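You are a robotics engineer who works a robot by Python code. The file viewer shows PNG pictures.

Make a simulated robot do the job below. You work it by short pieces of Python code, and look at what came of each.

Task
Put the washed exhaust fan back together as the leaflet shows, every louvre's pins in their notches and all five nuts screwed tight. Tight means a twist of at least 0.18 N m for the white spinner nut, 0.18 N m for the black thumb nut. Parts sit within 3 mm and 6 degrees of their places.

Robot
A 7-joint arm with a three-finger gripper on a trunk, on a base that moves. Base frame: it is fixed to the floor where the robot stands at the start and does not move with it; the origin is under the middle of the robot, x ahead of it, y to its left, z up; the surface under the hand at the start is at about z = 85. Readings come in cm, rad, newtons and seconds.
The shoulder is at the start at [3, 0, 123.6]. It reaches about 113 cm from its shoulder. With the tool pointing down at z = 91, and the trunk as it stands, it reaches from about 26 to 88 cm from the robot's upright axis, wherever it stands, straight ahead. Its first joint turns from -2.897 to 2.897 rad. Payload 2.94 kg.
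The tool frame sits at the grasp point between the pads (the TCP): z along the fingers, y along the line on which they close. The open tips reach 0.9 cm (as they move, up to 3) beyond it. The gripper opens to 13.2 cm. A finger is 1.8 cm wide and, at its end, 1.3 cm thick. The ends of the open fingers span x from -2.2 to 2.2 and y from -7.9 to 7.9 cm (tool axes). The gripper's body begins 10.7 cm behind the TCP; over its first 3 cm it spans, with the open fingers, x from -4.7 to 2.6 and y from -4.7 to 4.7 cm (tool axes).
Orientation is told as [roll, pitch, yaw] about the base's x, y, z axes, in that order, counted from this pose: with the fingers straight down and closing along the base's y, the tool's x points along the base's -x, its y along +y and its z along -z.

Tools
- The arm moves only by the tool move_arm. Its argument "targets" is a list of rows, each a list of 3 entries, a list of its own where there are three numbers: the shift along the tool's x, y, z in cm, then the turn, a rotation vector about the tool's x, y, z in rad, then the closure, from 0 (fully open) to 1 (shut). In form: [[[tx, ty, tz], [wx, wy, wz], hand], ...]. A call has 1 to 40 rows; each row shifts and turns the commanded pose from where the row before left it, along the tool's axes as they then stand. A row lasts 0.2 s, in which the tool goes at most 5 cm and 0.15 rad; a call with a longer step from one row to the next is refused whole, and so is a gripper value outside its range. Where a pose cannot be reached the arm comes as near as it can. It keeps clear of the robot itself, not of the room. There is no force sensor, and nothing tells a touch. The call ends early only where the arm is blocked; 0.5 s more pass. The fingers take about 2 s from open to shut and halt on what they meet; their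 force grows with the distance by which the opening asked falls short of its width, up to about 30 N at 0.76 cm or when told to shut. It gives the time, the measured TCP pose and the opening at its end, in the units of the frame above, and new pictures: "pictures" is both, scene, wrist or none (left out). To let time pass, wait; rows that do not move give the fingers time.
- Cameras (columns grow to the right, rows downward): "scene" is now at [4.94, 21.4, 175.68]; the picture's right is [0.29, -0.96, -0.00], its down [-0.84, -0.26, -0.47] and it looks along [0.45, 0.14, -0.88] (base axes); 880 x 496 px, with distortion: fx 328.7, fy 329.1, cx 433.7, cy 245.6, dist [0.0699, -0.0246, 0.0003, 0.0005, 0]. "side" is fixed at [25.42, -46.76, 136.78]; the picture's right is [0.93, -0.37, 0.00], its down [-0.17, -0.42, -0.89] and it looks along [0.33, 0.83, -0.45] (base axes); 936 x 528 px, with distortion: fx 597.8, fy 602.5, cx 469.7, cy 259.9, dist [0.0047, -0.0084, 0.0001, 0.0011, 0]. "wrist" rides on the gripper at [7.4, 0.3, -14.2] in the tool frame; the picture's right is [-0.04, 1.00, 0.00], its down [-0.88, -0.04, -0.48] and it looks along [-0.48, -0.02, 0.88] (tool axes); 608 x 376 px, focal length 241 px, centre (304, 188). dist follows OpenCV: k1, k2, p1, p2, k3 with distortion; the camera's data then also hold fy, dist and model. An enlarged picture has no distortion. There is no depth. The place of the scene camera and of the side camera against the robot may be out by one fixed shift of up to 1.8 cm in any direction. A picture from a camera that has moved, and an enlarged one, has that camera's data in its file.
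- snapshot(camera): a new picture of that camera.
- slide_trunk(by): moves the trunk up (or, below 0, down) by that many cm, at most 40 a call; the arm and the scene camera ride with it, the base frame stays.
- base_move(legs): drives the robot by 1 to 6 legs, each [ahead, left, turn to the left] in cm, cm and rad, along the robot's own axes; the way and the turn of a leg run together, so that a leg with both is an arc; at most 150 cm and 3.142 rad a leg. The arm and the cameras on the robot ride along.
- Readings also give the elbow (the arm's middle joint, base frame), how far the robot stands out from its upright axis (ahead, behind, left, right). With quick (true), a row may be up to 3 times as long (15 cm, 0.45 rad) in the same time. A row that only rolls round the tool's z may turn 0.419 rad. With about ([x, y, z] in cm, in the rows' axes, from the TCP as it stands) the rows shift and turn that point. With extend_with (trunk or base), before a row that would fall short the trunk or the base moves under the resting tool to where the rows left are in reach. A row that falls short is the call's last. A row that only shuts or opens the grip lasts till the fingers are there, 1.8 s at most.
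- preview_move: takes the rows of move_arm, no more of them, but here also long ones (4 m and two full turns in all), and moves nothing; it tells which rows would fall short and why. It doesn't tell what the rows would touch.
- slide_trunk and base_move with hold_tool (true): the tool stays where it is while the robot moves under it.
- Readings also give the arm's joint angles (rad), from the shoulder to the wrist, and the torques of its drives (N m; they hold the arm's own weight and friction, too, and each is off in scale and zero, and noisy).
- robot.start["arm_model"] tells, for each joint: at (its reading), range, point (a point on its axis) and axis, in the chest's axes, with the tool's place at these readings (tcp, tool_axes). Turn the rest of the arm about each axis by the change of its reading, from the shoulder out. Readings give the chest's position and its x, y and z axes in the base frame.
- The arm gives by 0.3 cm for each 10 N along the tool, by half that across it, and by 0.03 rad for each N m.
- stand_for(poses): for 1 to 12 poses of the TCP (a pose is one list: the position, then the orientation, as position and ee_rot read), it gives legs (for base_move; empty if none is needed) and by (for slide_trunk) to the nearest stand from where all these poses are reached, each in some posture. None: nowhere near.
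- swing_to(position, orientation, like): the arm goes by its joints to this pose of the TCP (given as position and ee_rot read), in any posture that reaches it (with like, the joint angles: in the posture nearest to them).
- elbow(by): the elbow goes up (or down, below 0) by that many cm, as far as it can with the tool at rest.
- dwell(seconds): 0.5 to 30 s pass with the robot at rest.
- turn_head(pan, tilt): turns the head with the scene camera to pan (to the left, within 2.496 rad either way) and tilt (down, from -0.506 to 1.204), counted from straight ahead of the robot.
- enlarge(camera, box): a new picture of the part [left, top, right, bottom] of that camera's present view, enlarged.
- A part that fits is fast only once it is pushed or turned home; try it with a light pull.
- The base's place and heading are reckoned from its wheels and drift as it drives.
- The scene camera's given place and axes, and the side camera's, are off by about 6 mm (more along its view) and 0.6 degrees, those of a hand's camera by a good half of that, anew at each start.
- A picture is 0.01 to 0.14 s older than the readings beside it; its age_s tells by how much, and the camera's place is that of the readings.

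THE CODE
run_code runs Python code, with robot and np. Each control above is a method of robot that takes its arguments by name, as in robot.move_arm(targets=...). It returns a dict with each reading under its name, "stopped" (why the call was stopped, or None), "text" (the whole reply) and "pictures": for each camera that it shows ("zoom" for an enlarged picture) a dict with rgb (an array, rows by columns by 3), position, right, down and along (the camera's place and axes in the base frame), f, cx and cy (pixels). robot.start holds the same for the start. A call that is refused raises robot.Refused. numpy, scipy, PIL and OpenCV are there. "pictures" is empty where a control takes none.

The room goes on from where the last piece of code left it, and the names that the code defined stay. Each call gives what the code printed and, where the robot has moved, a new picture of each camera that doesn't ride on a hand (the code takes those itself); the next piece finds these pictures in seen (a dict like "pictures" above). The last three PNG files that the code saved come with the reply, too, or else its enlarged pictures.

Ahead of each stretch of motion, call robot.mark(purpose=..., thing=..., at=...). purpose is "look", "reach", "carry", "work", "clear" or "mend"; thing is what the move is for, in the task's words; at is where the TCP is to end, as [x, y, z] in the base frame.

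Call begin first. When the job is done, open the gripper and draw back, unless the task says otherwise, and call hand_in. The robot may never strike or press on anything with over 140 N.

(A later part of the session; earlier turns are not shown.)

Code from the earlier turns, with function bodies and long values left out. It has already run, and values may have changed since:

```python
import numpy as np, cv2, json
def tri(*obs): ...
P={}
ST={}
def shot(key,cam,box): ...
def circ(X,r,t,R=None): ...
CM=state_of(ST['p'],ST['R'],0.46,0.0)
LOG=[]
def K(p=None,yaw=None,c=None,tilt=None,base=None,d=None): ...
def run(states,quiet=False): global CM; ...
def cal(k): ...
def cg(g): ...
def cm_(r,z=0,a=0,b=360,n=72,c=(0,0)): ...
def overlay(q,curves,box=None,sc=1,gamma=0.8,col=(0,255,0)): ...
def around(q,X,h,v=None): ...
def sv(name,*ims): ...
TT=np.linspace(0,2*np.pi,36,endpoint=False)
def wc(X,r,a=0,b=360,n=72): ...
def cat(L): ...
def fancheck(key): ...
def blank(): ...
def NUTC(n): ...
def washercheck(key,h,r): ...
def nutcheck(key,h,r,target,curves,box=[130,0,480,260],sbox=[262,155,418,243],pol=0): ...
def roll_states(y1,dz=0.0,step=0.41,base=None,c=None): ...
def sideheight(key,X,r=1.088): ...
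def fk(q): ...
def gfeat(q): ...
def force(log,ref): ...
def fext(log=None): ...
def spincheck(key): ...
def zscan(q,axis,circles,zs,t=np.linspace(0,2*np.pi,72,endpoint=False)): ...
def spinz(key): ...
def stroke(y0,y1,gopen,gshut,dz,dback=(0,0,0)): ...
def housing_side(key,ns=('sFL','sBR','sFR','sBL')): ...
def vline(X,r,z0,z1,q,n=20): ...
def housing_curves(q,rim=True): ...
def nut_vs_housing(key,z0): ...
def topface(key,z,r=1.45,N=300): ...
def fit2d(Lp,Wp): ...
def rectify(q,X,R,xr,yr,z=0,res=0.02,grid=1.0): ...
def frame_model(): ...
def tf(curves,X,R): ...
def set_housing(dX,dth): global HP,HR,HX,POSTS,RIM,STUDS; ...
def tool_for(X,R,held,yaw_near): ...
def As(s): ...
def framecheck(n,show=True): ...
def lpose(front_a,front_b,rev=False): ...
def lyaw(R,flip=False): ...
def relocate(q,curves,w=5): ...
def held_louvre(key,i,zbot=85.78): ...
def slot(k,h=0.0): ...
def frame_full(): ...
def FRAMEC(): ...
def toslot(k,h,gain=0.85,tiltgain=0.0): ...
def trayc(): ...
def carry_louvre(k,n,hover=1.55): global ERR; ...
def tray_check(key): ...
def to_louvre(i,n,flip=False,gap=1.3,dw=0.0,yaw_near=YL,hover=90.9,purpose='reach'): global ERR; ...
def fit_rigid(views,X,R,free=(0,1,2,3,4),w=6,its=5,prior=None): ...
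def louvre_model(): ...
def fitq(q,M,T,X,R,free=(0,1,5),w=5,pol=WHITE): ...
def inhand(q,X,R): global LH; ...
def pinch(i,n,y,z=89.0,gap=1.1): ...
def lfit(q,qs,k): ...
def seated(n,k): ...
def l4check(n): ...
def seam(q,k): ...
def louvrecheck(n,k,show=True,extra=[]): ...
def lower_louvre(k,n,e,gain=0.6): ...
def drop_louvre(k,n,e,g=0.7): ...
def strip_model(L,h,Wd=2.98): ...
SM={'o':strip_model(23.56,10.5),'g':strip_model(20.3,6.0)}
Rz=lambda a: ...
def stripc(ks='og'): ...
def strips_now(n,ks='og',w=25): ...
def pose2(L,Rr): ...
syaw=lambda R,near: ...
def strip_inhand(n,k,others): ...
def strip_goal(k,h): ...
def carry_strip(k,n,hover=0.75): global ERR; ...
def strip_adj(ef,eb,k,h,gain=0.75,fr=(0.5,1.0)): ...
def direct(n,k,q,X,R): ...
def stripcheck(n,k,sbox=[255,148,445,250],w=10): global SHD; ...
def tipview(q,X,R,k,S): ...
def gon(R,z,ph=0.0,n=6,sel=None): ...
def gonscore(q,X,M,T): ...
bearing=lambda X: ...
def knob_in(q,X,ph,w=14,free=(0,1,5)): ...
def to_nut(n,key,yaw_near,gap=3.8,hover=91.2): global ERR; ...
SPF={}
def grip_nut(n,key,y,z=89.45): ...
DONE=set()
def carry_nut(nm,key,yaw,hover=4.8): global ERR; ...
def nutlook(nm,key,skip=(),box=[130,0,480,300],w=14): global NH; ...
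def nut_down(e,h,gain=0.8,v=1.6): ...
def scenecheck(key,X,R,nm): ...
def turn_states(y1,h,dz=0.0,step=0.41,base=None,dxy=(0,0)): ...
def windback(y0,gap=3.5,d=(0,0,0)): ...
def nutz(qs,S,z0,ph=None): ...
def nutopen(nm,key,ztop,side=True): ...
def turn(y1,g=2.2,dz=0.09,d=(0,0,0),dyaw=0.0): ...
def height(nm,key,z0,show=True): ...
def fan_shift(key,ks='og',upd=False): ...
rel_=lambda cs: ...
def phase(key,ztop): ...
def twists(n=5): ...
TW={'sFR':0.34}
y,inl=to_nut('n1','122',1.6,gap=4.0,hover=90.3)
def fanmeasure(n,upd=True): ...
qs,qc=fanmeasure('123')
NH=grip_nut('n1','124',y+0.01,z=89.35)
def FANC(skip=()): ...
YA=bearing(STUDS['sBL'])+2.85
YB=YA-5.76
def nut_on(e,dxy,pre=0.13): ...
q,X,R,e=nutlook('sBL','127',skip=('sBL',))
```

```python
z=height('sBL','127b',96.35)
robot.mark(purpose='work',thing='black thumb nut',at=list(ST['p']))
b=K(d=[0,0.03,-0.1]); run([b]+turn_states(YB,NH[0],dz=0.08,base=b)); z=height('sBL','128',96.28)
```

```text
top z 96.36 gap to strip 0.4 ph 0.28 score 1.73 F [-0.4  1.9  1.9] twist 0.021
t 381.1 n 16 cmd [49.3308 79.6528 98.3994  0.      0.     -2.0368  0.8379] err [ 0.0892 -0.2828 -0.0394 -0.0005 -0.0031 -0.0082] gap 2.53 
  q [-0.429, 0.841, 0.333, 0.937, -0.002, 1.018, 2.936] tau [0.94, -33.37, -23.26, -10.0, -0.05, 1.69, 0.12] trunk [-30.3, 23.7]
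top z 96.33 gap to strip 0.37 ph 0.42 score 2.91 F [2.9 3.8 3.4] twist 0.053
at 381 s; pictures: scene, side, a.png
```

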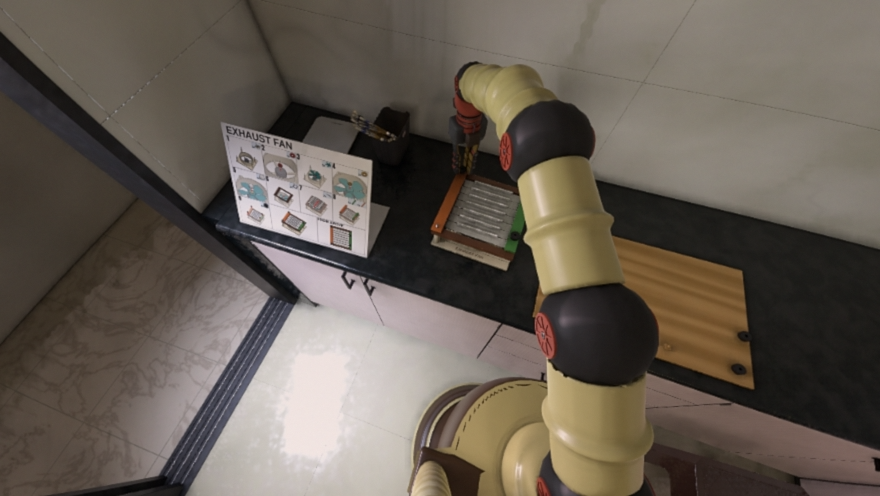

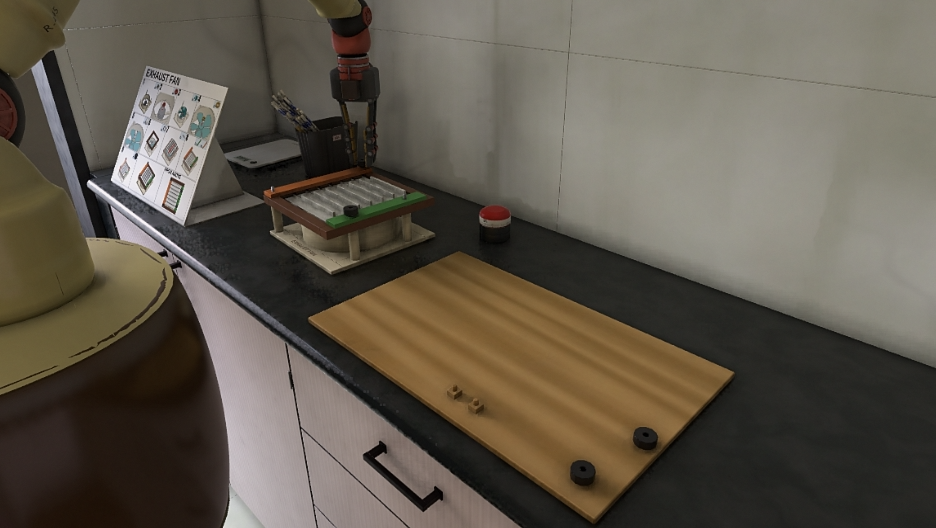

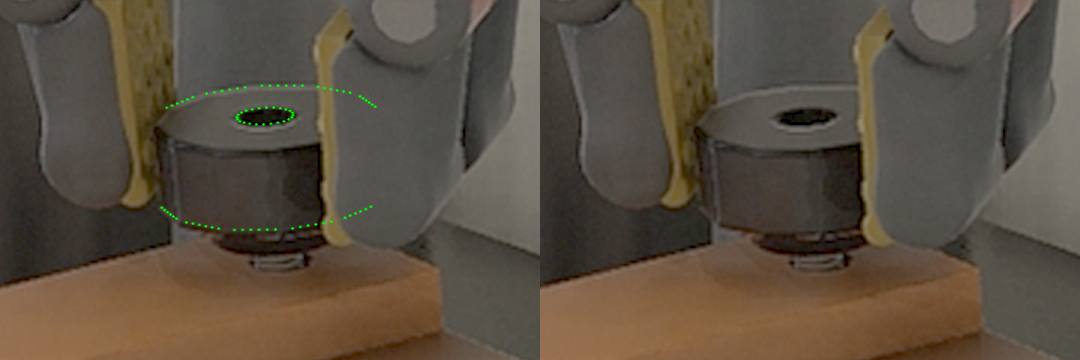

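```python
run(windback(YA,d=np.array([0.03,0.04,0.03]))); off,rel,z2=nutopen('sBL','129',96.33); fan_shift('s129h')
```

```text
t 385.1 n 16 cmd [49.3608 79.6928 98.4294  0.      0.      3.7232  0.7318] err [-0.0608 -0.5028 -0.0994 -0.0039 -0.0014  0.001 ] gap 3.57 
  q [-0.429, 0.85, 0.326, 0.934, -0.003, 1.026, -2.834] tau [1.07, -36.15, -27.04, -13.86, -0.16, -0.12, 0.1] trunk [-30.3, 23.7]
nut in tool [ 0.165 -0.079  2.02 ] world off [0.095 0.147] flat phase 0.006 inl 0.97
side: top z 96.34 gap to strip 0.38 score 1.91
[ 0.034 -0.037] -0.0142 [(168, 0.31)] o [0.009 0.006] 0.0005 [(118, 0.09)] g [-0.015 -0.012] -0.0005 [(124, 0.09)]
at 385 s; pictures: scene, side, a.png
```

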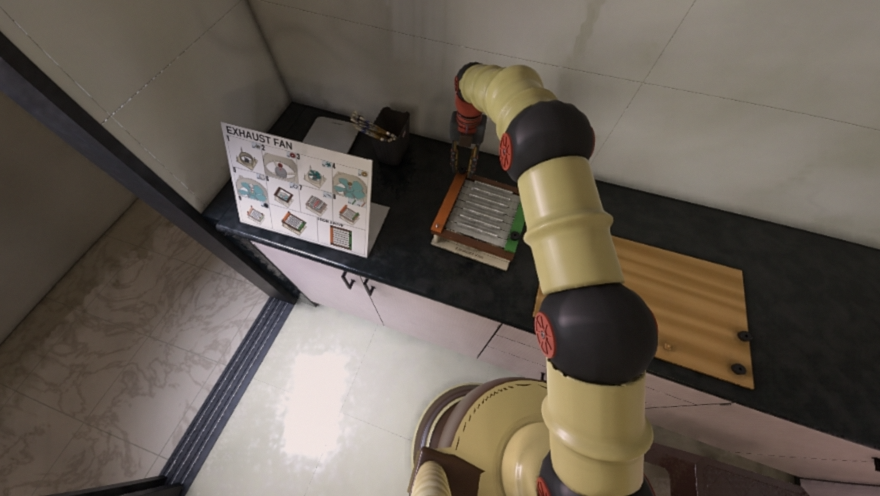

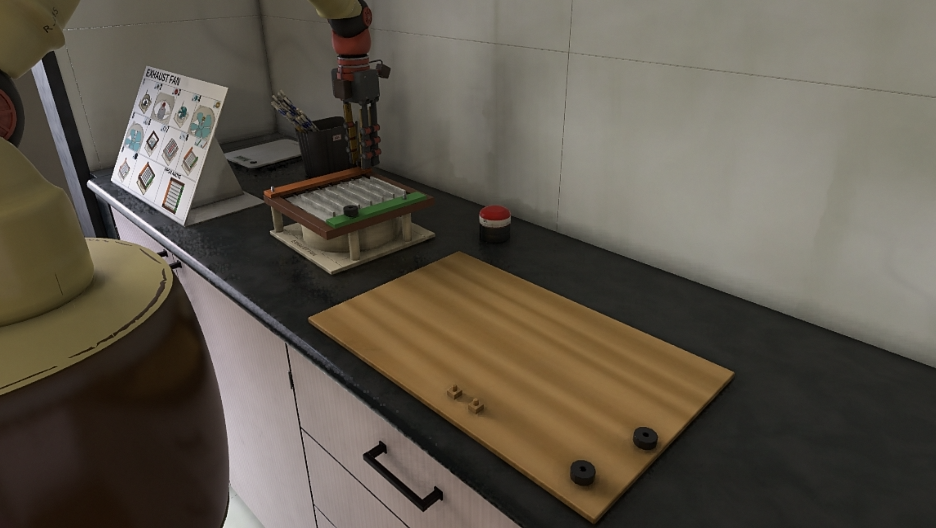

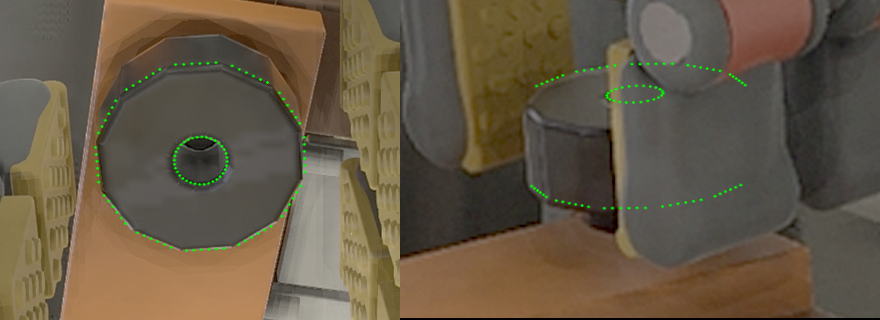

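```python
turn(YB,dz=0.08,d=np.r_[off[:2]*0.7,0.04]); z=height('sBL','130',96.24)
for i in range(2):
    F=fext()[0]; d=np.r_[np.clip(F[:2]*0.015,-0.06,0.06),0.0]
    run(windback(YA,d=d)); turn(YB,dz=0.09); z=height('sBL','13%d'%(i+1),z-0.09)
```

```text
t 389.5 n 17 cmd [49.4275 79.7955 98.3894  0.      0.     -2.0368  0.8303] err [-0.0675 -0.3355 -0.0094 -0.004   0.0054 -0.0082] gap 2.51 
  q [-0.429, 0.862, 0.319, 0.923, 0.003, 1.037, 2.93] tau [1.37, -36.11, -26.85, -14.09, -0.47, -1.29, 0.11] trunk [-30.3, 23.7]
top z 96.23 gap to strip 0.27 ph 0.42 score 3.13 F [-3.1 -2.2  4. ] twist 0.041
t 393.8 n 16 cmd [49.3813 79.7623 98.3894  0.      0.      3.7232  0.7318] err [-0.0713 -0.3523 -0.0594 -0.0039 -0.0014 -0.001 ] gap 3.49 
  q [-0.431, 0.852, 0.323, 0.937, -0.003, 1.023, -2.829] tau [1.16, -36.35, -27.48, -13.95, -0.19, -0.09, 0.08] trunk [-30.3, 23.7]
t 397.9 n 16 cmd [49.3813 79.7623 98.2994  0.      0.     -2.0368  0.8303] err [-0.1013 -0.2923 -0.1394 -0.0004  0.0013 -0.0072] gap 2.51 
  q [-0.429, 0.859, 0.321, 0.93, 0.0, 1.026, 2.932] tau [-0.14, -37.18, -28.06, -15.18, 0.1, -1.63, 0.1] trunk [-30.3, 23.7]
top z 96.14 gap to strip 0.18 ph 0.455 score 3.02 F [-2.8 -4.9  2.9] twist 0.032
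t 402.0 n 16 cmd [49.3398 79.7023 98.2994  0.      0.      3.7232  0.7318] err [-0.1698 -0.4523 -0.2294 -0.0009 -0.0042  0.002 ] gap 3.54 
  q [-0.433, 0.85, 0.325, 0.942, -0.005, 1.016, -2.831] tau [1.38, -36.82, -27.06, -13.5, -0.12, -0.18, 0.1] trunk [-30.3, 23.7]
t 406.2 n 16 cmd [49.3398 79.7023 98.2094  0.      0.     -2.0368  0.8303] err [-0.0098 -0.3523 -0.2094 -0.0027 -0.0009 -0.0022] gap 2.5 
  q [-0.431, 0.857, 0.321, 0.937, -0.003, 1.023, 2.93] tau [-1.0, -36.7, -26.3, -12.84, 0.2, 0.01, 0.06] trunk [-30.3, 23.7]
top z 96.06 gap to strip 0.1 ph 0.49 score 2.93 F [ 1.3 -0.5  1.6] twist -0.007
at 406 s; pictures: scene, side, a.png
```

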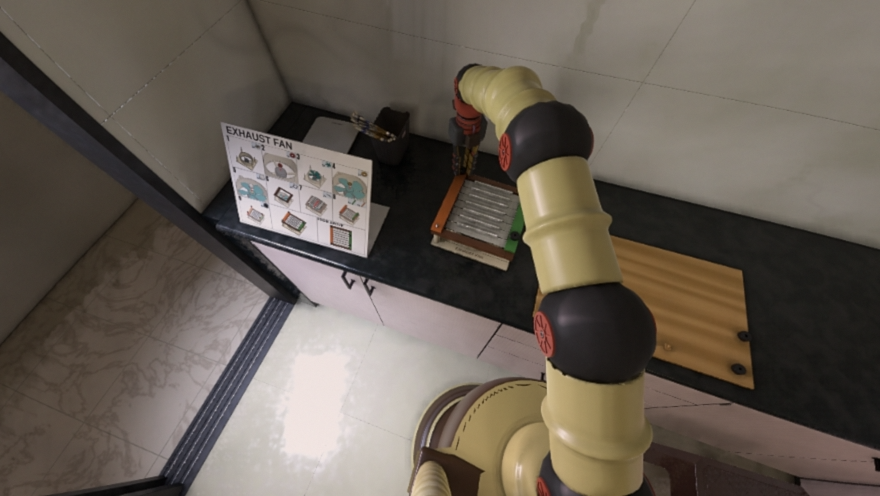

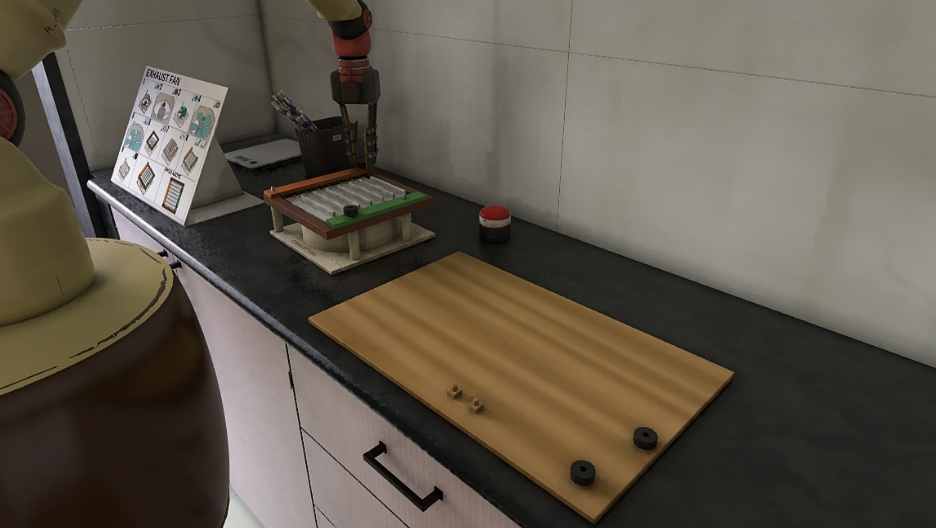

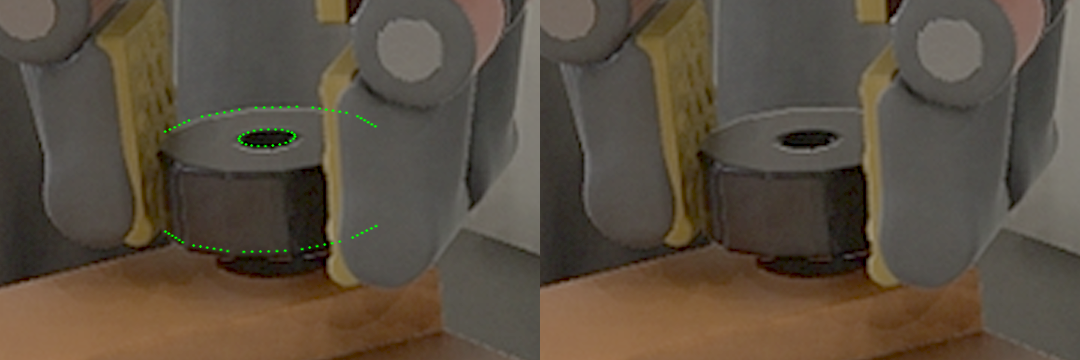

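```python
run(windback(YA,d=np.array([0.03,0.02,0.06]))); off,rel,z2=nutopen('sBL','133',96.06)
turn(YA-3.5,dz=0.05,d=np.r_[off[:2]*0.4,0.0]); print(fext(),phase('134',96.01))
run([K(yaw=CM[5]-0.2)]); print(fext(),phase('134',96.01)); z=height('sBL','134',96.02); fan_shift('s134h')
```

```text
t 410.6 n 16 cmd [49.3698 79.7223 98.2694  0.      0.      3.7232  0.7318] err [-0.0398 -0.3123 -0.1494 -0.0014 -0.0069  0.004 ] gap 3.58 
  q [-0.433, 0.855, 0.321, 0.939, -0.007, 1.016, -2.831] tau [0.75, -36.85, -26.86, -13.56, -0.26, -0.19, 0.08] trunk [-30.3, 23.7]
nut in tool [0.03  0.057 1.995] world off [ 0.069 -0.035] flat phase 0.127 inl 0.96
side: top z 96.07 gap to strip 0.11 score 1.95
t 414.0 n 12 cmd [49.3976 79.7083 98.2194  0.      0.      0.2232  0.8303] err [-0.0276 -0.4683 -0.3194 -0.0002  0.001  -0.0012] gap 2.5 
  q [-0.429, 0.859, 0.319, 0.935, 0.0, 1.023, 0.67] tau [-0.22, -38.0, -28.42, -14.83, 0.39, -0.93, 0.12] trunk [-30.3, 23.7]
(array([ 0.8382, -2.1961,  0.6075]), np.float64(0.0533487021532877)) (np.float64(0.523), array([-0.02,  0.04,  1.99]), np.float64(1.0))
t 414.8 n 1 cmd [49.3976 79.7083 98.2194  0.      0.      0.0232  0.8303] err [-0.0976 -0.3083 -0.2094 -0.003  -0.0001  0.0008] gap 2.57 
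  q [-0.431, 0.862, 0.319, 0.932, -0.002, 1.025, 0.867] tau [1.39, -37.32, -28.0, -14.61, -0.28, -0.74, 0.21] trunk [-30.3, 23.7]
(array([-0.6943, -0.0871,  1.0418]), np.float64(0.1429255864343255)) (np.float64(0.459), array([ 0.01, -0.01,  1.97]), np.float64(0.94))
top z 95.96 gap to strip 0.0 ph 0.28 score 1.65 F [-0.7 -0.1  1. ] twist 0.143
[ 0.024 -0.073] -0.0139 [(164, 0.29)] o [0.003 0.   ] -0.0007 [(117, 0.08)] g [-0.013  0.006] -0.0002 [(124, 0.11)]
at 415 s; pictures: scene, side, a.png
```

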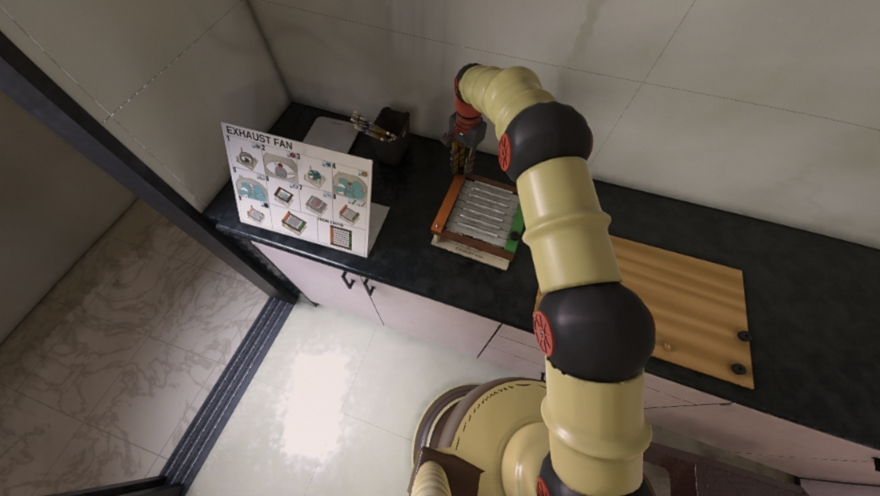

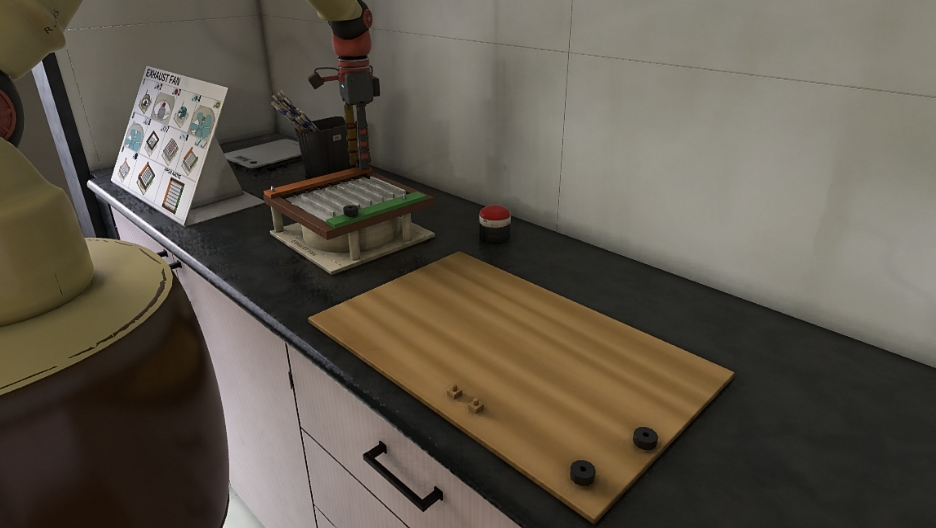

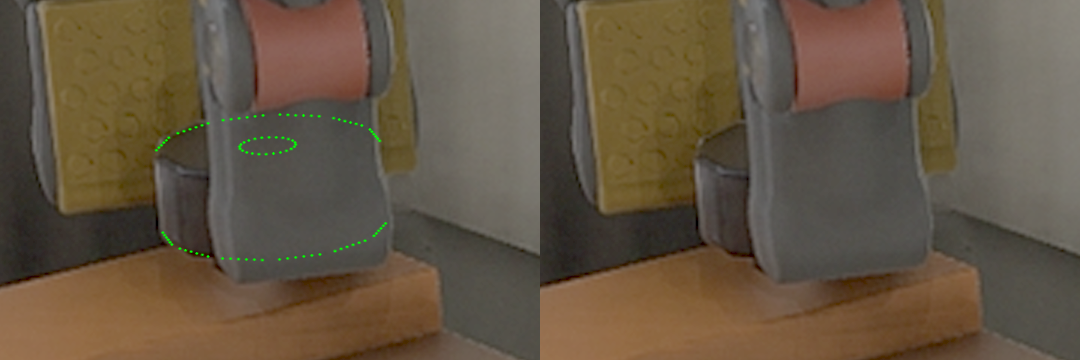

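```python
def tighten(key,n=5,goal=0.3):
    run([K(c=1.0),K(c=1.0,d=[0,0,-0.2])]); print(fext(),phase(key,96.01)); hi=0; T=[]
    for i in range(n):
        run([K(yaw=CM[5]-0.12)],quiet=True); F,tw=fext(); T.append(round(tw,3)); print(F.round(1),round(tw,3),phase(key,96.01),ST['gap'])
        hi+=tw>goal
        if hi>=2 or tw>goal+0.1 or np.linalg.norm(F[:2])>5.5: break
    return T
T=tighten('135'); fan_shift('s135h'); blank()
```

```text
t 415.8 n 2 cmd [49.3976 79.7083 98.0194  0.      0.      0.0232  1.    ] err [-0.0876 -0.2983 -0.0094 -0.0061  0.0049 -0.0002] gap 2.57 
  q [-0.429, 0.866, 0.316, 0.929, 0.0, 1.03, 0.866] tau [3.77, -35.43, -27.42, -14.49, -0.76, -1.06, 0.07] trunk [-30.3, 23.7]
(array([-2.9015,  0.6444,  3.4154]), np.float64(0.0025242251034731933)) (np.float64(0.487), array([-0.01, -0.  ,  2.03]), np.float64(0.96))
[-3.4 -0.3  5.2] 0.333 (np.float64(0.396), array([-0.03, -0.01,  2.07]), np.float64(1.0)) 2.57
[-1.1 -0.5  4.6] 0.334 (np.float64(0.252), array([ 0.01, -0.  ,  1.99]), np.float64(0.94)) 2.57
[ 0.019 -0.128] -0.0144 [(170, 0.38)] o [-0.001 -0.003] -0.001 [(121, 0.11)] g [-0.013  0.008] -0.0004 [(122, 0.1)]
at 417 s; pictures: scene, side, a.png
```

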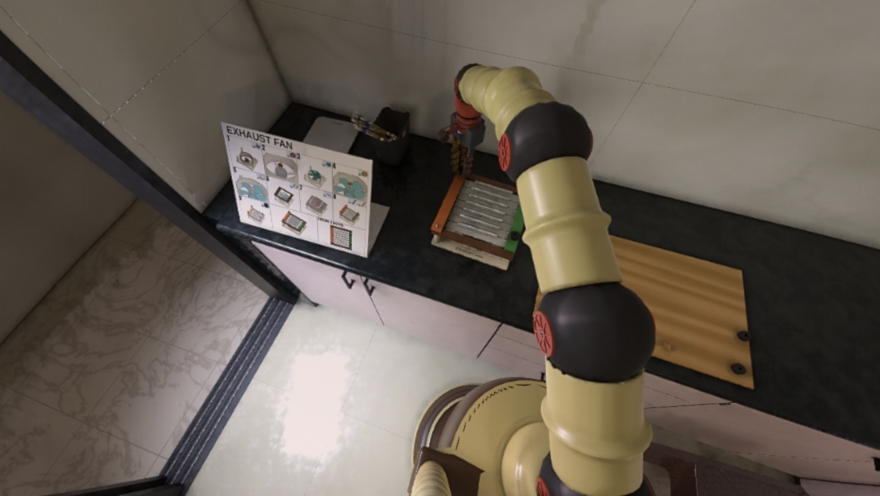

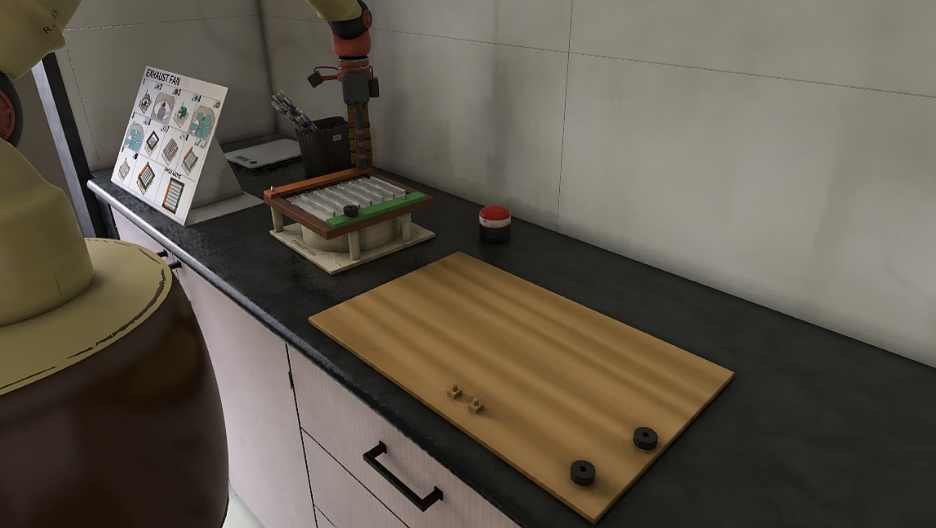

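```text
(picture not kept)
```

```python
def phasescan(key,ztop):
    q=cal('w'+key); Tp,TR=q['T']; X,R,inl=knob_in(q,np.r_[Tp[:2],ztop],0.0,w=14,free=(0,1)); phs=np.arange(0,np.pi/6,0.01)
    sc=[max(gonscore(q,X+[dx,dy,0],*gon(1.36,-0.03,p_,n=10)) for dx in (-.02,0,.02) for dy in (-.02,0,.02)) for p_ in phs]; p_=phs[int(np.argmax(sc))]
    return p_,overlay(q,[gon(1.36,-0.03,p_)[0]+X],around(q,X,150,150),1.5,gamma=0.5)
ims=[]
for k in ('134','135'):
    p_,im=phasescan(k,96.01); print(k,p_,P['w'+k]['cm'][5]); ims.append(im)
sv('a.png',*ims)
S=STUDS['sBL']; qs=cal('s135h'); shot('c135','scene',[440,150,490,190]); qc=cal('c135')
sv('b.png',overlay(qs,[],around(qs,S,90,60),3,gamma=0.5),overlay(qc,[],around(qc,S,90,60),3,gamma=0.5))
print([ (round(l[0][5],2),l[3][6]) for l in LOG[-30:]])
```

```text
134 0.51 0.02319678706748113
135 0.3 -0.21680321293251886
[(np.float64(-0.37), 0.11), (np.float64(-1.3), 0.08), (np.float64(-2.23), 0.15), (np.float64(1.96), 0.09), (np.float64(1.96), 0.01), (np.float64(1.84), 0.32), (np.float64(1.72), 0.24), (np.float64(1.6), 0.4), (np.float64(1.5), 0.41), (np.float64(1.5), 0.1), (np.float64(1.72), 0.09), (np.float64(1.74), 0.09), (np.float64(1.74), -0.01), (np.float64(3.72), 0.11), (np.float64(3.72), 0.08), (np.float64(3.72), 0.09), (np.float64(3.72), 0.09), (np.float64(-2.04), 0.12), (np.float64(3.72), 0.1), (np.float64(-2.04), 0.11), (np.float64(3.72), 0.08), (np.float64(-2.04), 0.1), (np.float64(3.72), 0.1), (np.float64(-2.04), 0.06), (np.float64(3.72), 0.08), (np.float64(0.22), 0.12), (np.float64(0.02), 0.21), (np.float64(0.02), 0.07), (np.float64(-0.1), 0.4), (np.float64(-0.22), 0.4)]
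at 417 s; pictures: a.png, b.png
```

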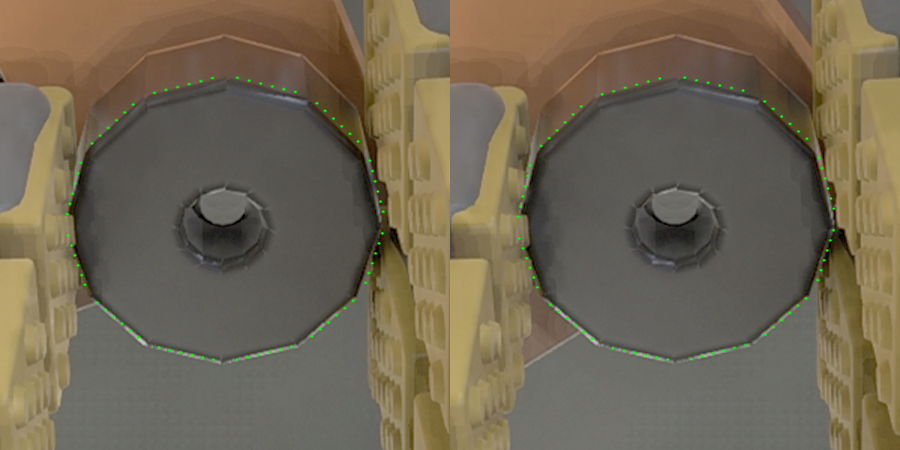

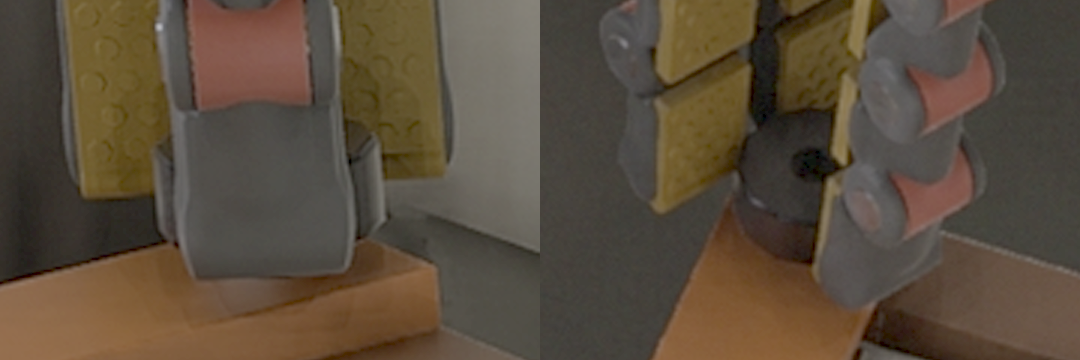

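```python
DONE.add('sBL'); TW['sBL']=0.33
robot.mark(purpose='clear',thing='black thumb nut',at=[CM[0],CM[1],101.8])
run([K(c=cg(3.8),d=[0,0,0.2])]); print(phase('136',96.01),phasescan('136',96.01)[0])
y,inl=to_nut('n3','137',1.9,gap=4.0,hover=90.3)
fan_shift('s137h')
```

```text
t 417.9 n 1 cmd [49.3976 79.7083 98.2194  0.      0.     -0.2168  0.7091] err [-0.0776 -0.3383 -0.2094 -0.002   0.0004 -0.0012] gap 3.88 
  q [-0.429, 0.859, 0.319, 0.935, -0.002, 1.025, 1.108] tau [0.72, -36.86, -26.8, -13.48, -0.15, -0.17, 0.1] trunk [-30.3, 23.7]
(np.float64(0.227), array([0.01, 0.02, 2.02]), np.float64(0.99)) 0.31
t 423.6 n 23 cmd [63.1322 -4.7695 90.3     0.001  -0.002   1.745   0.6939] err [ 0.0978 -0.4205 -0.39    0.0013  0.0004 -0.003 ] gap 3.95 
  q [0.833, 0.674, 0.525, 1.223, 0.005, 0.712, -2.119] tau [0.89, -31.67, -25.01, -11.41, -0.19, -0.01, 0.08] trunk [-30.3, 23.7]
nut seen off by [ 0.083 -0.113  0.   ] phase -0.04151766965326964 inl 0.95 ERR [ 0.0361 -0.2993 -0.3653  0.001   0.0008 -0.0028]
[0.035 0.019] -0.0136 [(160, 0.26)] o [-0.    -0.001] -0.0002 [(120, 0.07)] g [-0.012  0.007] -0.0003 [(123, 0.1)]
at 424 s; pictures: scene, side, a.png
```

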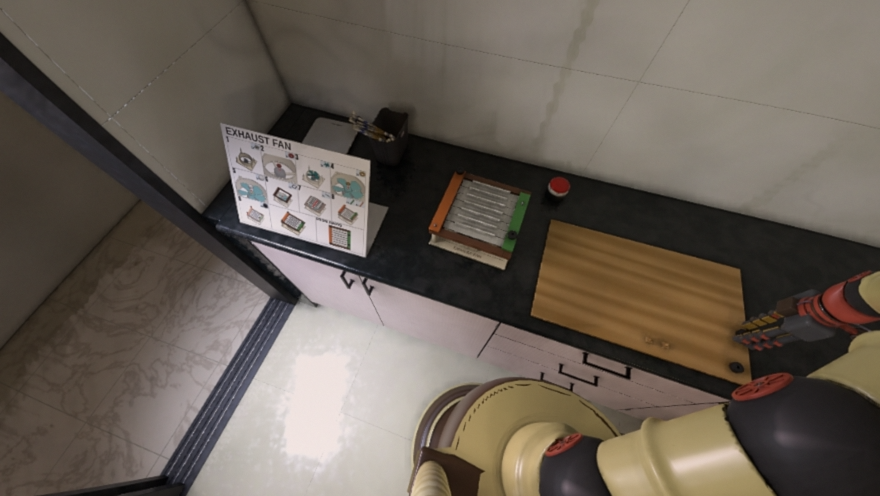

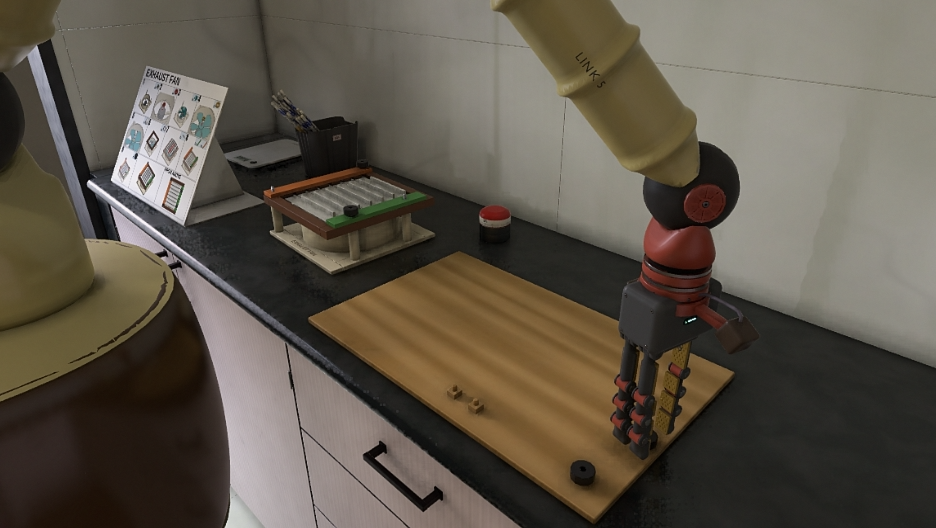

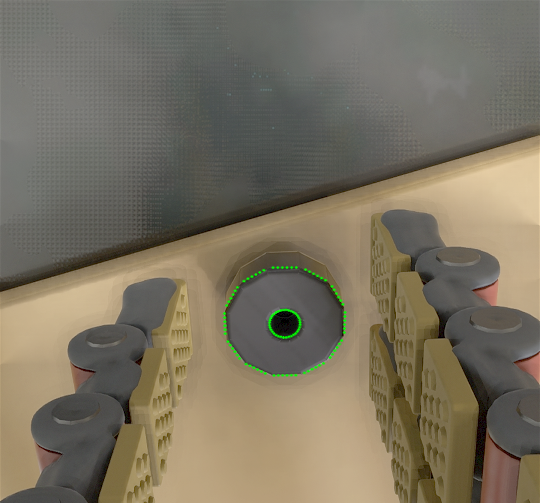

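```python
Xl,res=tri((seen['scene'],372.5,160.5),(seen['side'],229,88)); print('leaflet corner',Xl,res,np.linalg.norm((Xl-STUDS['sFL'])[:2]))
assert np.linalg.norm((Xl-STUDS['sFL'])[:2])>15
NH=grip_nut('n3','138',y-0.02,z=89.25)
assert 2.4<ST['gap']<2.8
YA=bearing(STUDS['sFL'])+2.85; YB=YA-5.76
carry_nut('sFL','139',YA,hover=3.9)
q,X,R,e=nutlook('sFL','139')
```

```text
leaflet corner [ 25.9584  91.288  111.576 ] [np.float64(0.12104240286784117), np.float64(0.12104240286784161)] 19.971267093295427
t 424.3 n 1 cmd [63.0161 -4.6702 89.6153 -0.001  -0.0008  1.7318  0.6939] err [ 0.0339 -0.3898 -0.4753  0.0003 -0.0013 -0.0038] gap 3.95 
  q [0.831, 0.681, 0.534, 1.225, 0.0, 0.695, -2.1] tau [0.46, -32.63, -24.94, -11.24, -0.16, -0.04, 0.02] trunk [-30.3, 23.7]
dF [ 0.1489 -0.1532 -1.0175]
t 426.5 n 1 cmd [63.0161 -4.6702 89.6153 -0.001  -0.0008  1.7318  0.8379] err [-0.0161 -0.5298 -0.3653 -0.      0.0006 -0.0038] gap 2.56 
  q [0.833, 0.679, 0.532, 1.225, 0.0, 0.698, -2.1] tau [0.75, -32.5, -24.41, -10.64, -0.16, -0.18, 0.12] trunk [-30.3, 23.7]
gap 2.56 nut top in tool [0.024 0.009 1.954] inl 1.0
t 432.1 n 22 cmd [ 29.7981  71.8839 102.296    0.       0.       3.8799   0.8379] err [ 0.1019 -0.0039 -0.016   0.0019 -0.0036 -0.0037] gap 2.56 
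  q [-0.602, 0.347, 0.539, 1.473, 0.0, 0.773, -2.813] tau [1.17, -26.45, -23.88, -11.87, -0.23, -0.08, 0.12] trunk [-30.3, 23.7]
locate w139 shift [-0.0164  0.0067 -0.0682  0.      0.0002  0.0001] n 70 inl 0.46
ERR [ 0.1279  0.0355 -0.1338  0.0018 -0.0025 -0.0043] F [-1.4 -0.2  0.9] 0.05
[(108, 0.44)] in tool [0.02  0.003 1.954] knob bottom - tip (x,y,z) [0.127 0.24  3.716]
at 432 s; pictures: scene, side, a.png, b.png
```

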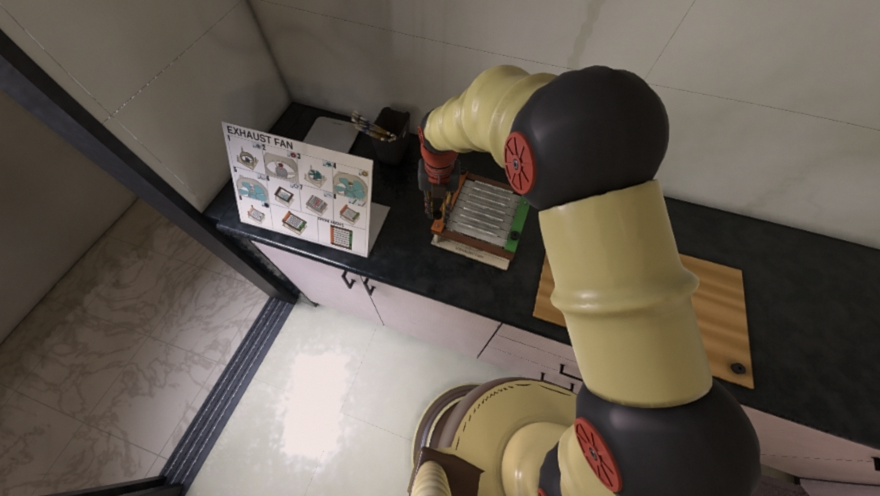

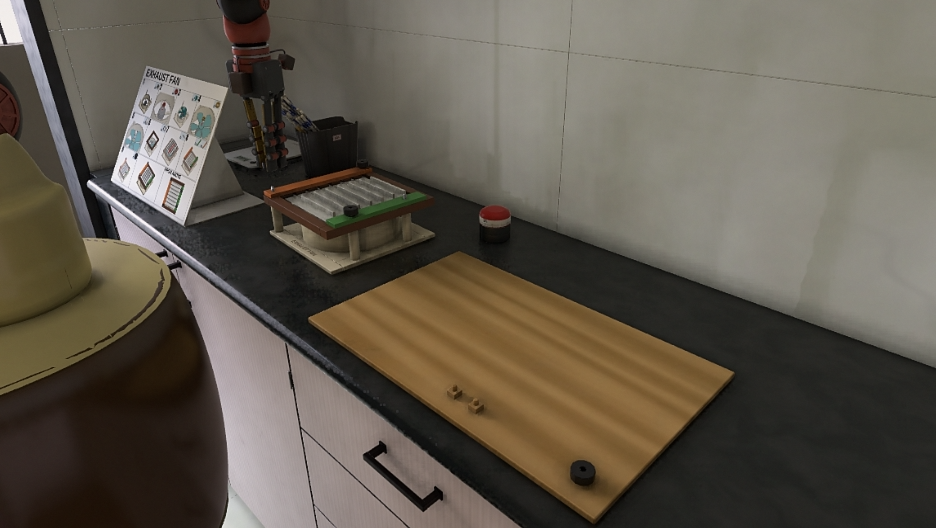

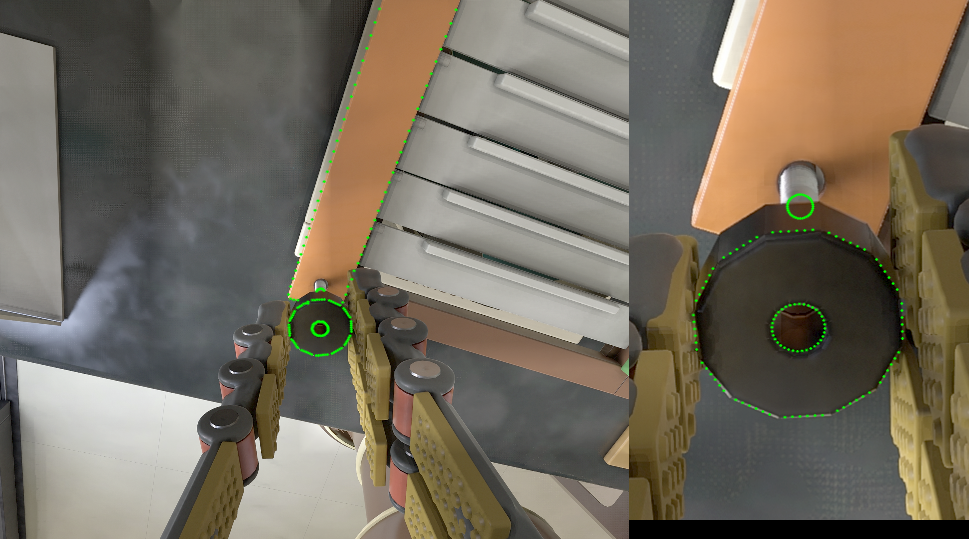

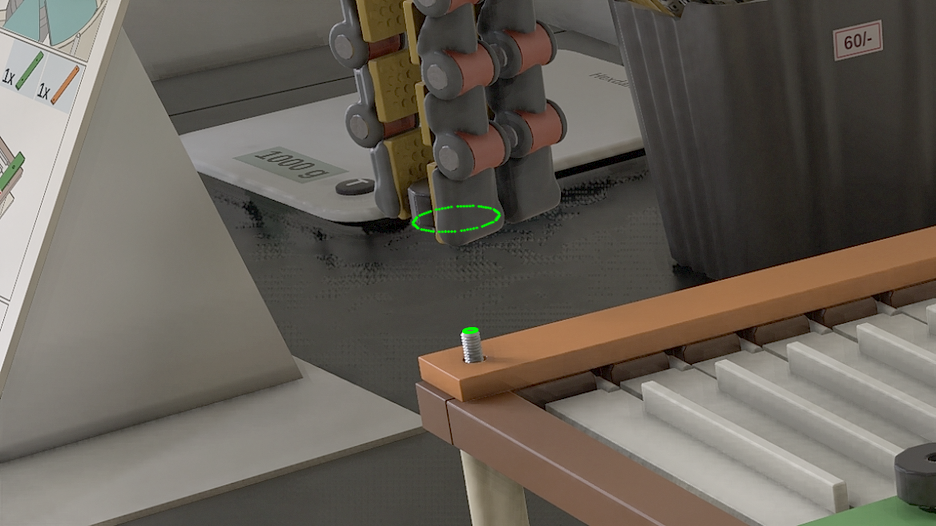

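```python
def fixedcheck(key,X,R,nm):
    """nut by the two fixed cameras, each first registered on the strips"""
    shot('c'+key,'scene',[415,150,555,262]); qc=cal('c'+key); qs=cal('s'+key)
    MM=cat([c for k in 'og' for c in tf(SM[k][:4],*SPF[k])]); D,_,st,_=fit_rigid([(qc,*MM,1,0)],np.zeros(3),np.eye(3),free=(0,1),w=4); qc=dict(qc); qc['position']=qc['position']-D
    v=np.arctan2(*(X-qc['position'])[1::-1]); ph=np.arctan2(R[1,0],R[0,0])
    Mc=cat([gon(1.36,-0.03,ph,sel=lambda a:np.cos(a-v)>0.6),gon(1.36,-1.0,ph,sel=lambda a:np.cos(a-v)<-0.6),cm_(0.335,0,n=36)])
    X2,R2,st2,dat=fit_rigid([(qc,*Mc,1,0)],X,np.eye(3),free=(0,1),w=5); print('scene shift',D.round(3),'nut - stud by scene',(X2-STUDS[nm])[:2].round(3),st2)
    sv('c.png',overlay(qc,[Mc[0]+X2]+[circ(STUDS[n],0.2,TT) for n in STUDS],around(qc,X-[0,0,0.5],70,60),4,gamma=0.5),overlay(qs,[gon(1.36,-1.0,ph)[0]+X,gon(1.36,-0.03,ph)[0]+X,circ(STUDS[nm],0.2,TT)],around(qs,X-[0,0,1],65,60),4,gamma=0.5))
nut_down(e,0.45)
q,X,R,e=nutlook('sFL','140',skip=('sFL',)); fixedcheck('140',X,R,'sFL')
```

```text
t 433.3 n 4 cmd [29.6968 71.6918 99.4897  0.      0.      3.8799  0.8379] err [ 0.1432 -0.1618 -0.3297  0.0019 -0.0036 -0.0037] gap 2.56 
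  q [-0.602, 0.375, 0.565, 1.473, 0.0, 0.719, -2.813] tau [1.04, -26.98, -23.65, -11.09, -0.09, -0.15, 0.03] trunk [-30.3, 23.7]
locate w140 shift [ 0.0066 -0.0133 -0.0762 -0.      0.0001  0.0001] n 57 inl 0.42
ERR [ 0.1231 -0.0925 -0.3977  0.0021 -0.0026 -0.0034] F [-1.  -0.5  0.7] -0.04
[(108, 0.54)] in tool [0.029 0.014 1.954] knob bottom - tip (x,y,z) [ 0.034 -0.082  0.646]
scene shift [-0.01  -0.027  0.   ] nut - stud by scene [ 0.149 -0.029] [(71, 0.44)]
at 433 s; pictures: scene, side, a.png, b.png, c.png
```

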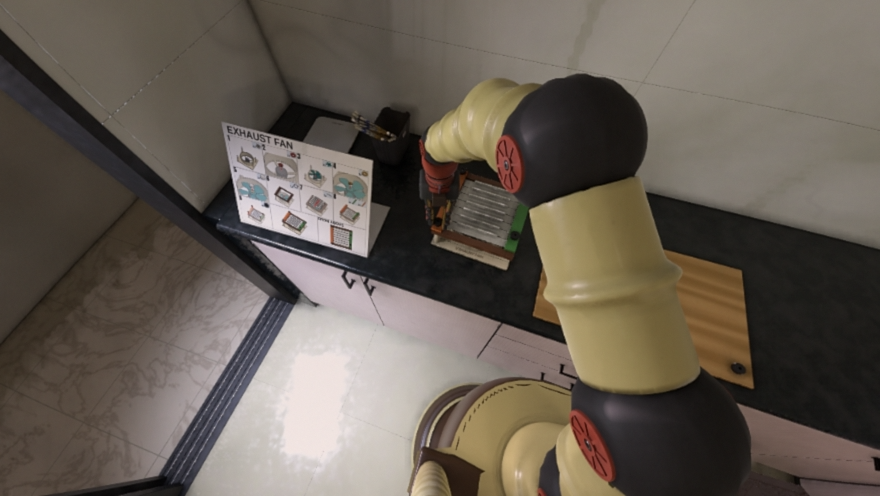

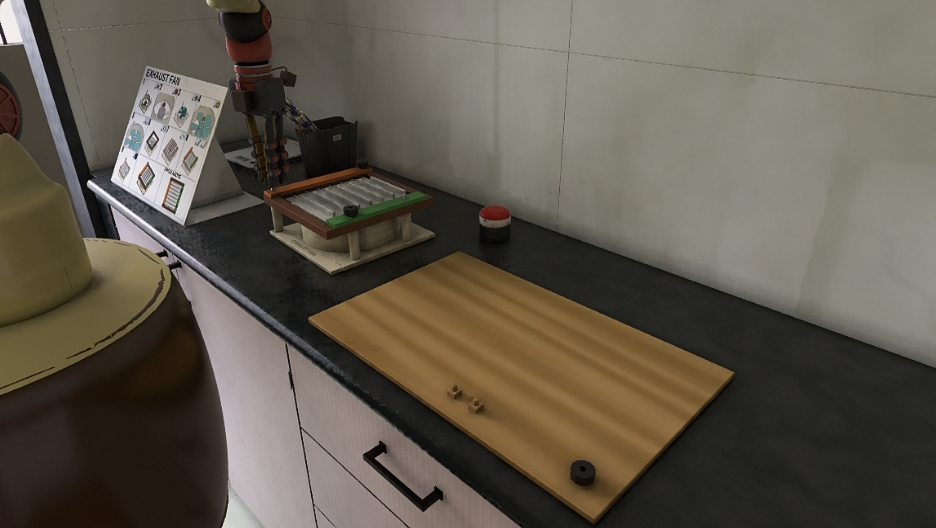

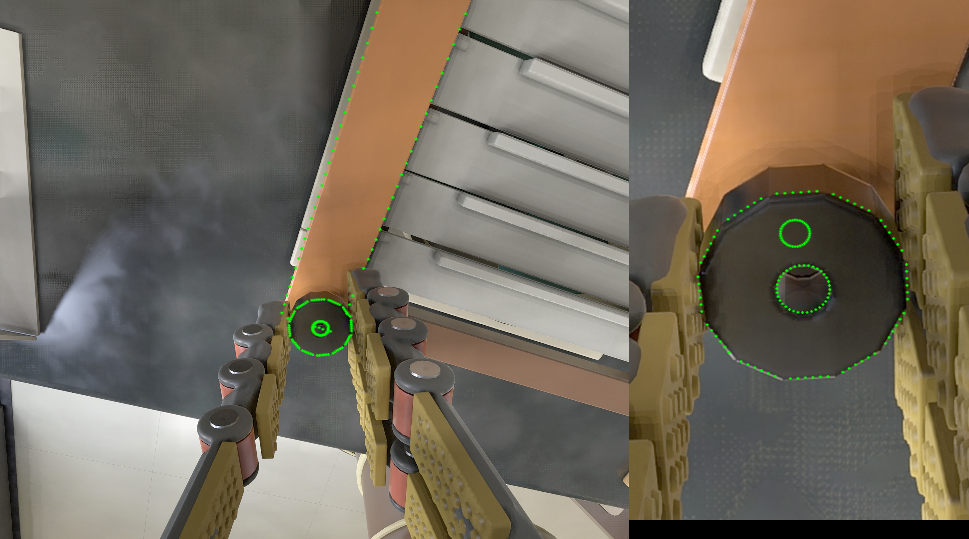

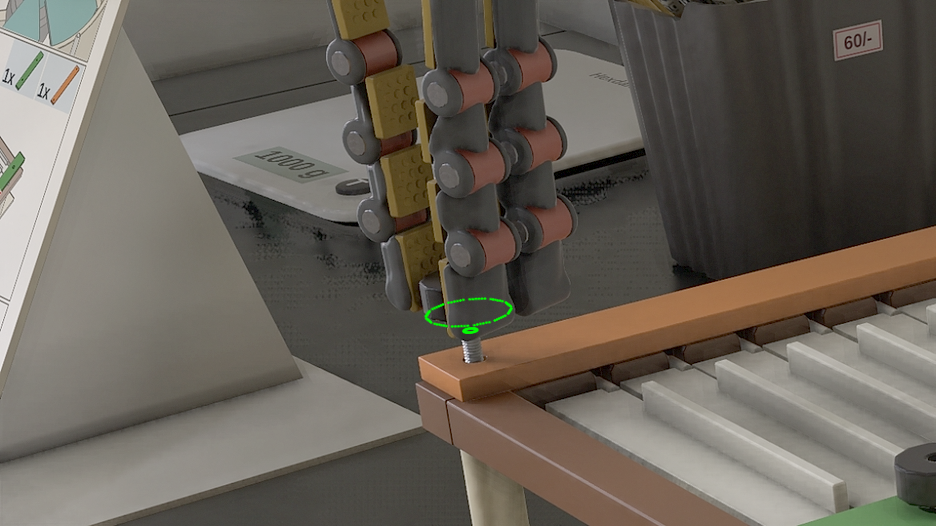

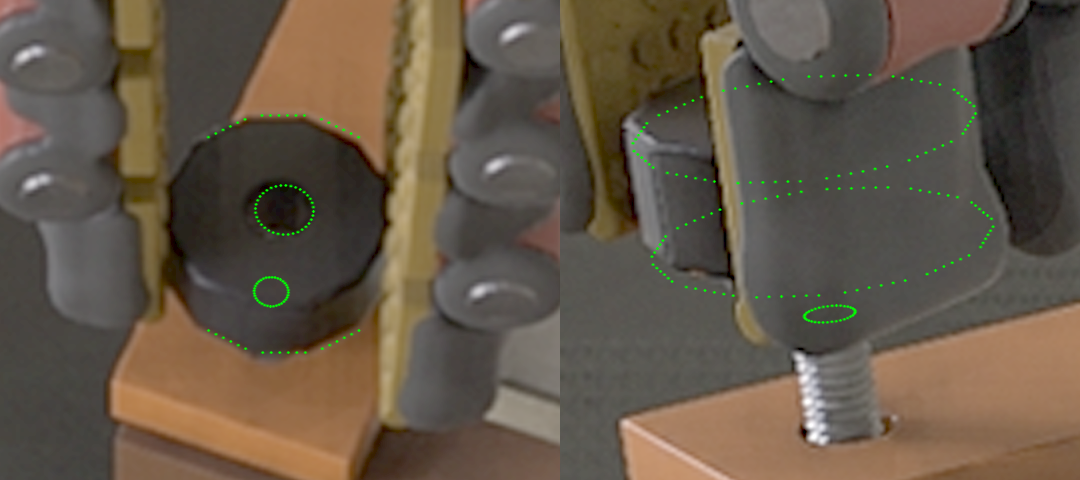

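```python
ok=nut_on(np.array([0,0,0.74]),(0.0,0.04),pre=0.12)
z=height('sFL','141',96.40)
if ok:
    robot.mark(purpose='work',thing='black thumb nut',at=list(ST['p']))
    F=fext()[0]; b=K(d=[0,0,-0.08 if F[2]<3 else 0.0]); run(turn_states(YB,NH[0],dz=0.07,base=b)); z=height('sFL','142',96.32)
```

```text
t 434.0 n 3 cmd [29.6968 71.7318 98.9697  0.      0.      3.8799  0.8379] err [ 0.0132 -0.1218 -0.0597  0.0019 -0.0036 -0.0037] gap 2.56 
  q [-0.6, 0.38, 0.569, 1.473, 0.0, 0.712, -2.815] tau [1.5, -25.5, -23.35, -11.13, -0.16, -0.31, 0.04] trunk [-30.3, 23.7]
dF [-0.698  -0.1956  1.8612]
t 434.6 n 2 cmd [29.6968 71.7318 98.5597  0.      0.      3.8799  0.8379] err [ 0.0332 -0.1118  0.3403  0.0033 -0.0051 -0.0047] gap 2.56 
  q [-0.602, 0.382, 0.569, 1.47, -0.002, 0.71, -2.812] tau [-0.09, -21.23, -19.66, -9.13, 0.07, -0.5, 0.06] trunk [-30.3, 23.7]
dF [ 0.1566 -1.9454  9.679 ] [29.73 71.62 98.9 ]
top z 96.35 gap to strip 0.39 ph 0.42 score 2.33 F [-0.8 -2.5 10.4] twist -0.009
t 438.2 n 15 cmd [29.7054 71.7173 98.4897  0.      0.     -1.8761  0.8379] err [ 0.1146 -0.0273 -0.2697  0.0019 -0.0006 -0.0059] gap 2.53 
  q [-0.602, 0.382, 0.579, 1.47, 0.003, 0.702, 2.943] tau [1.26, -27.97, -23.59, -10.15, -0.57, 0.77, 0.1] trunk [-30.3, 23.7]
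top z 96.3 gap to strip 0.34 ph 0.035 score 2.45 F [-0.5  2.9 -2.5] twist 0.032
at 438 s; pictures: scene, side, a.png
```

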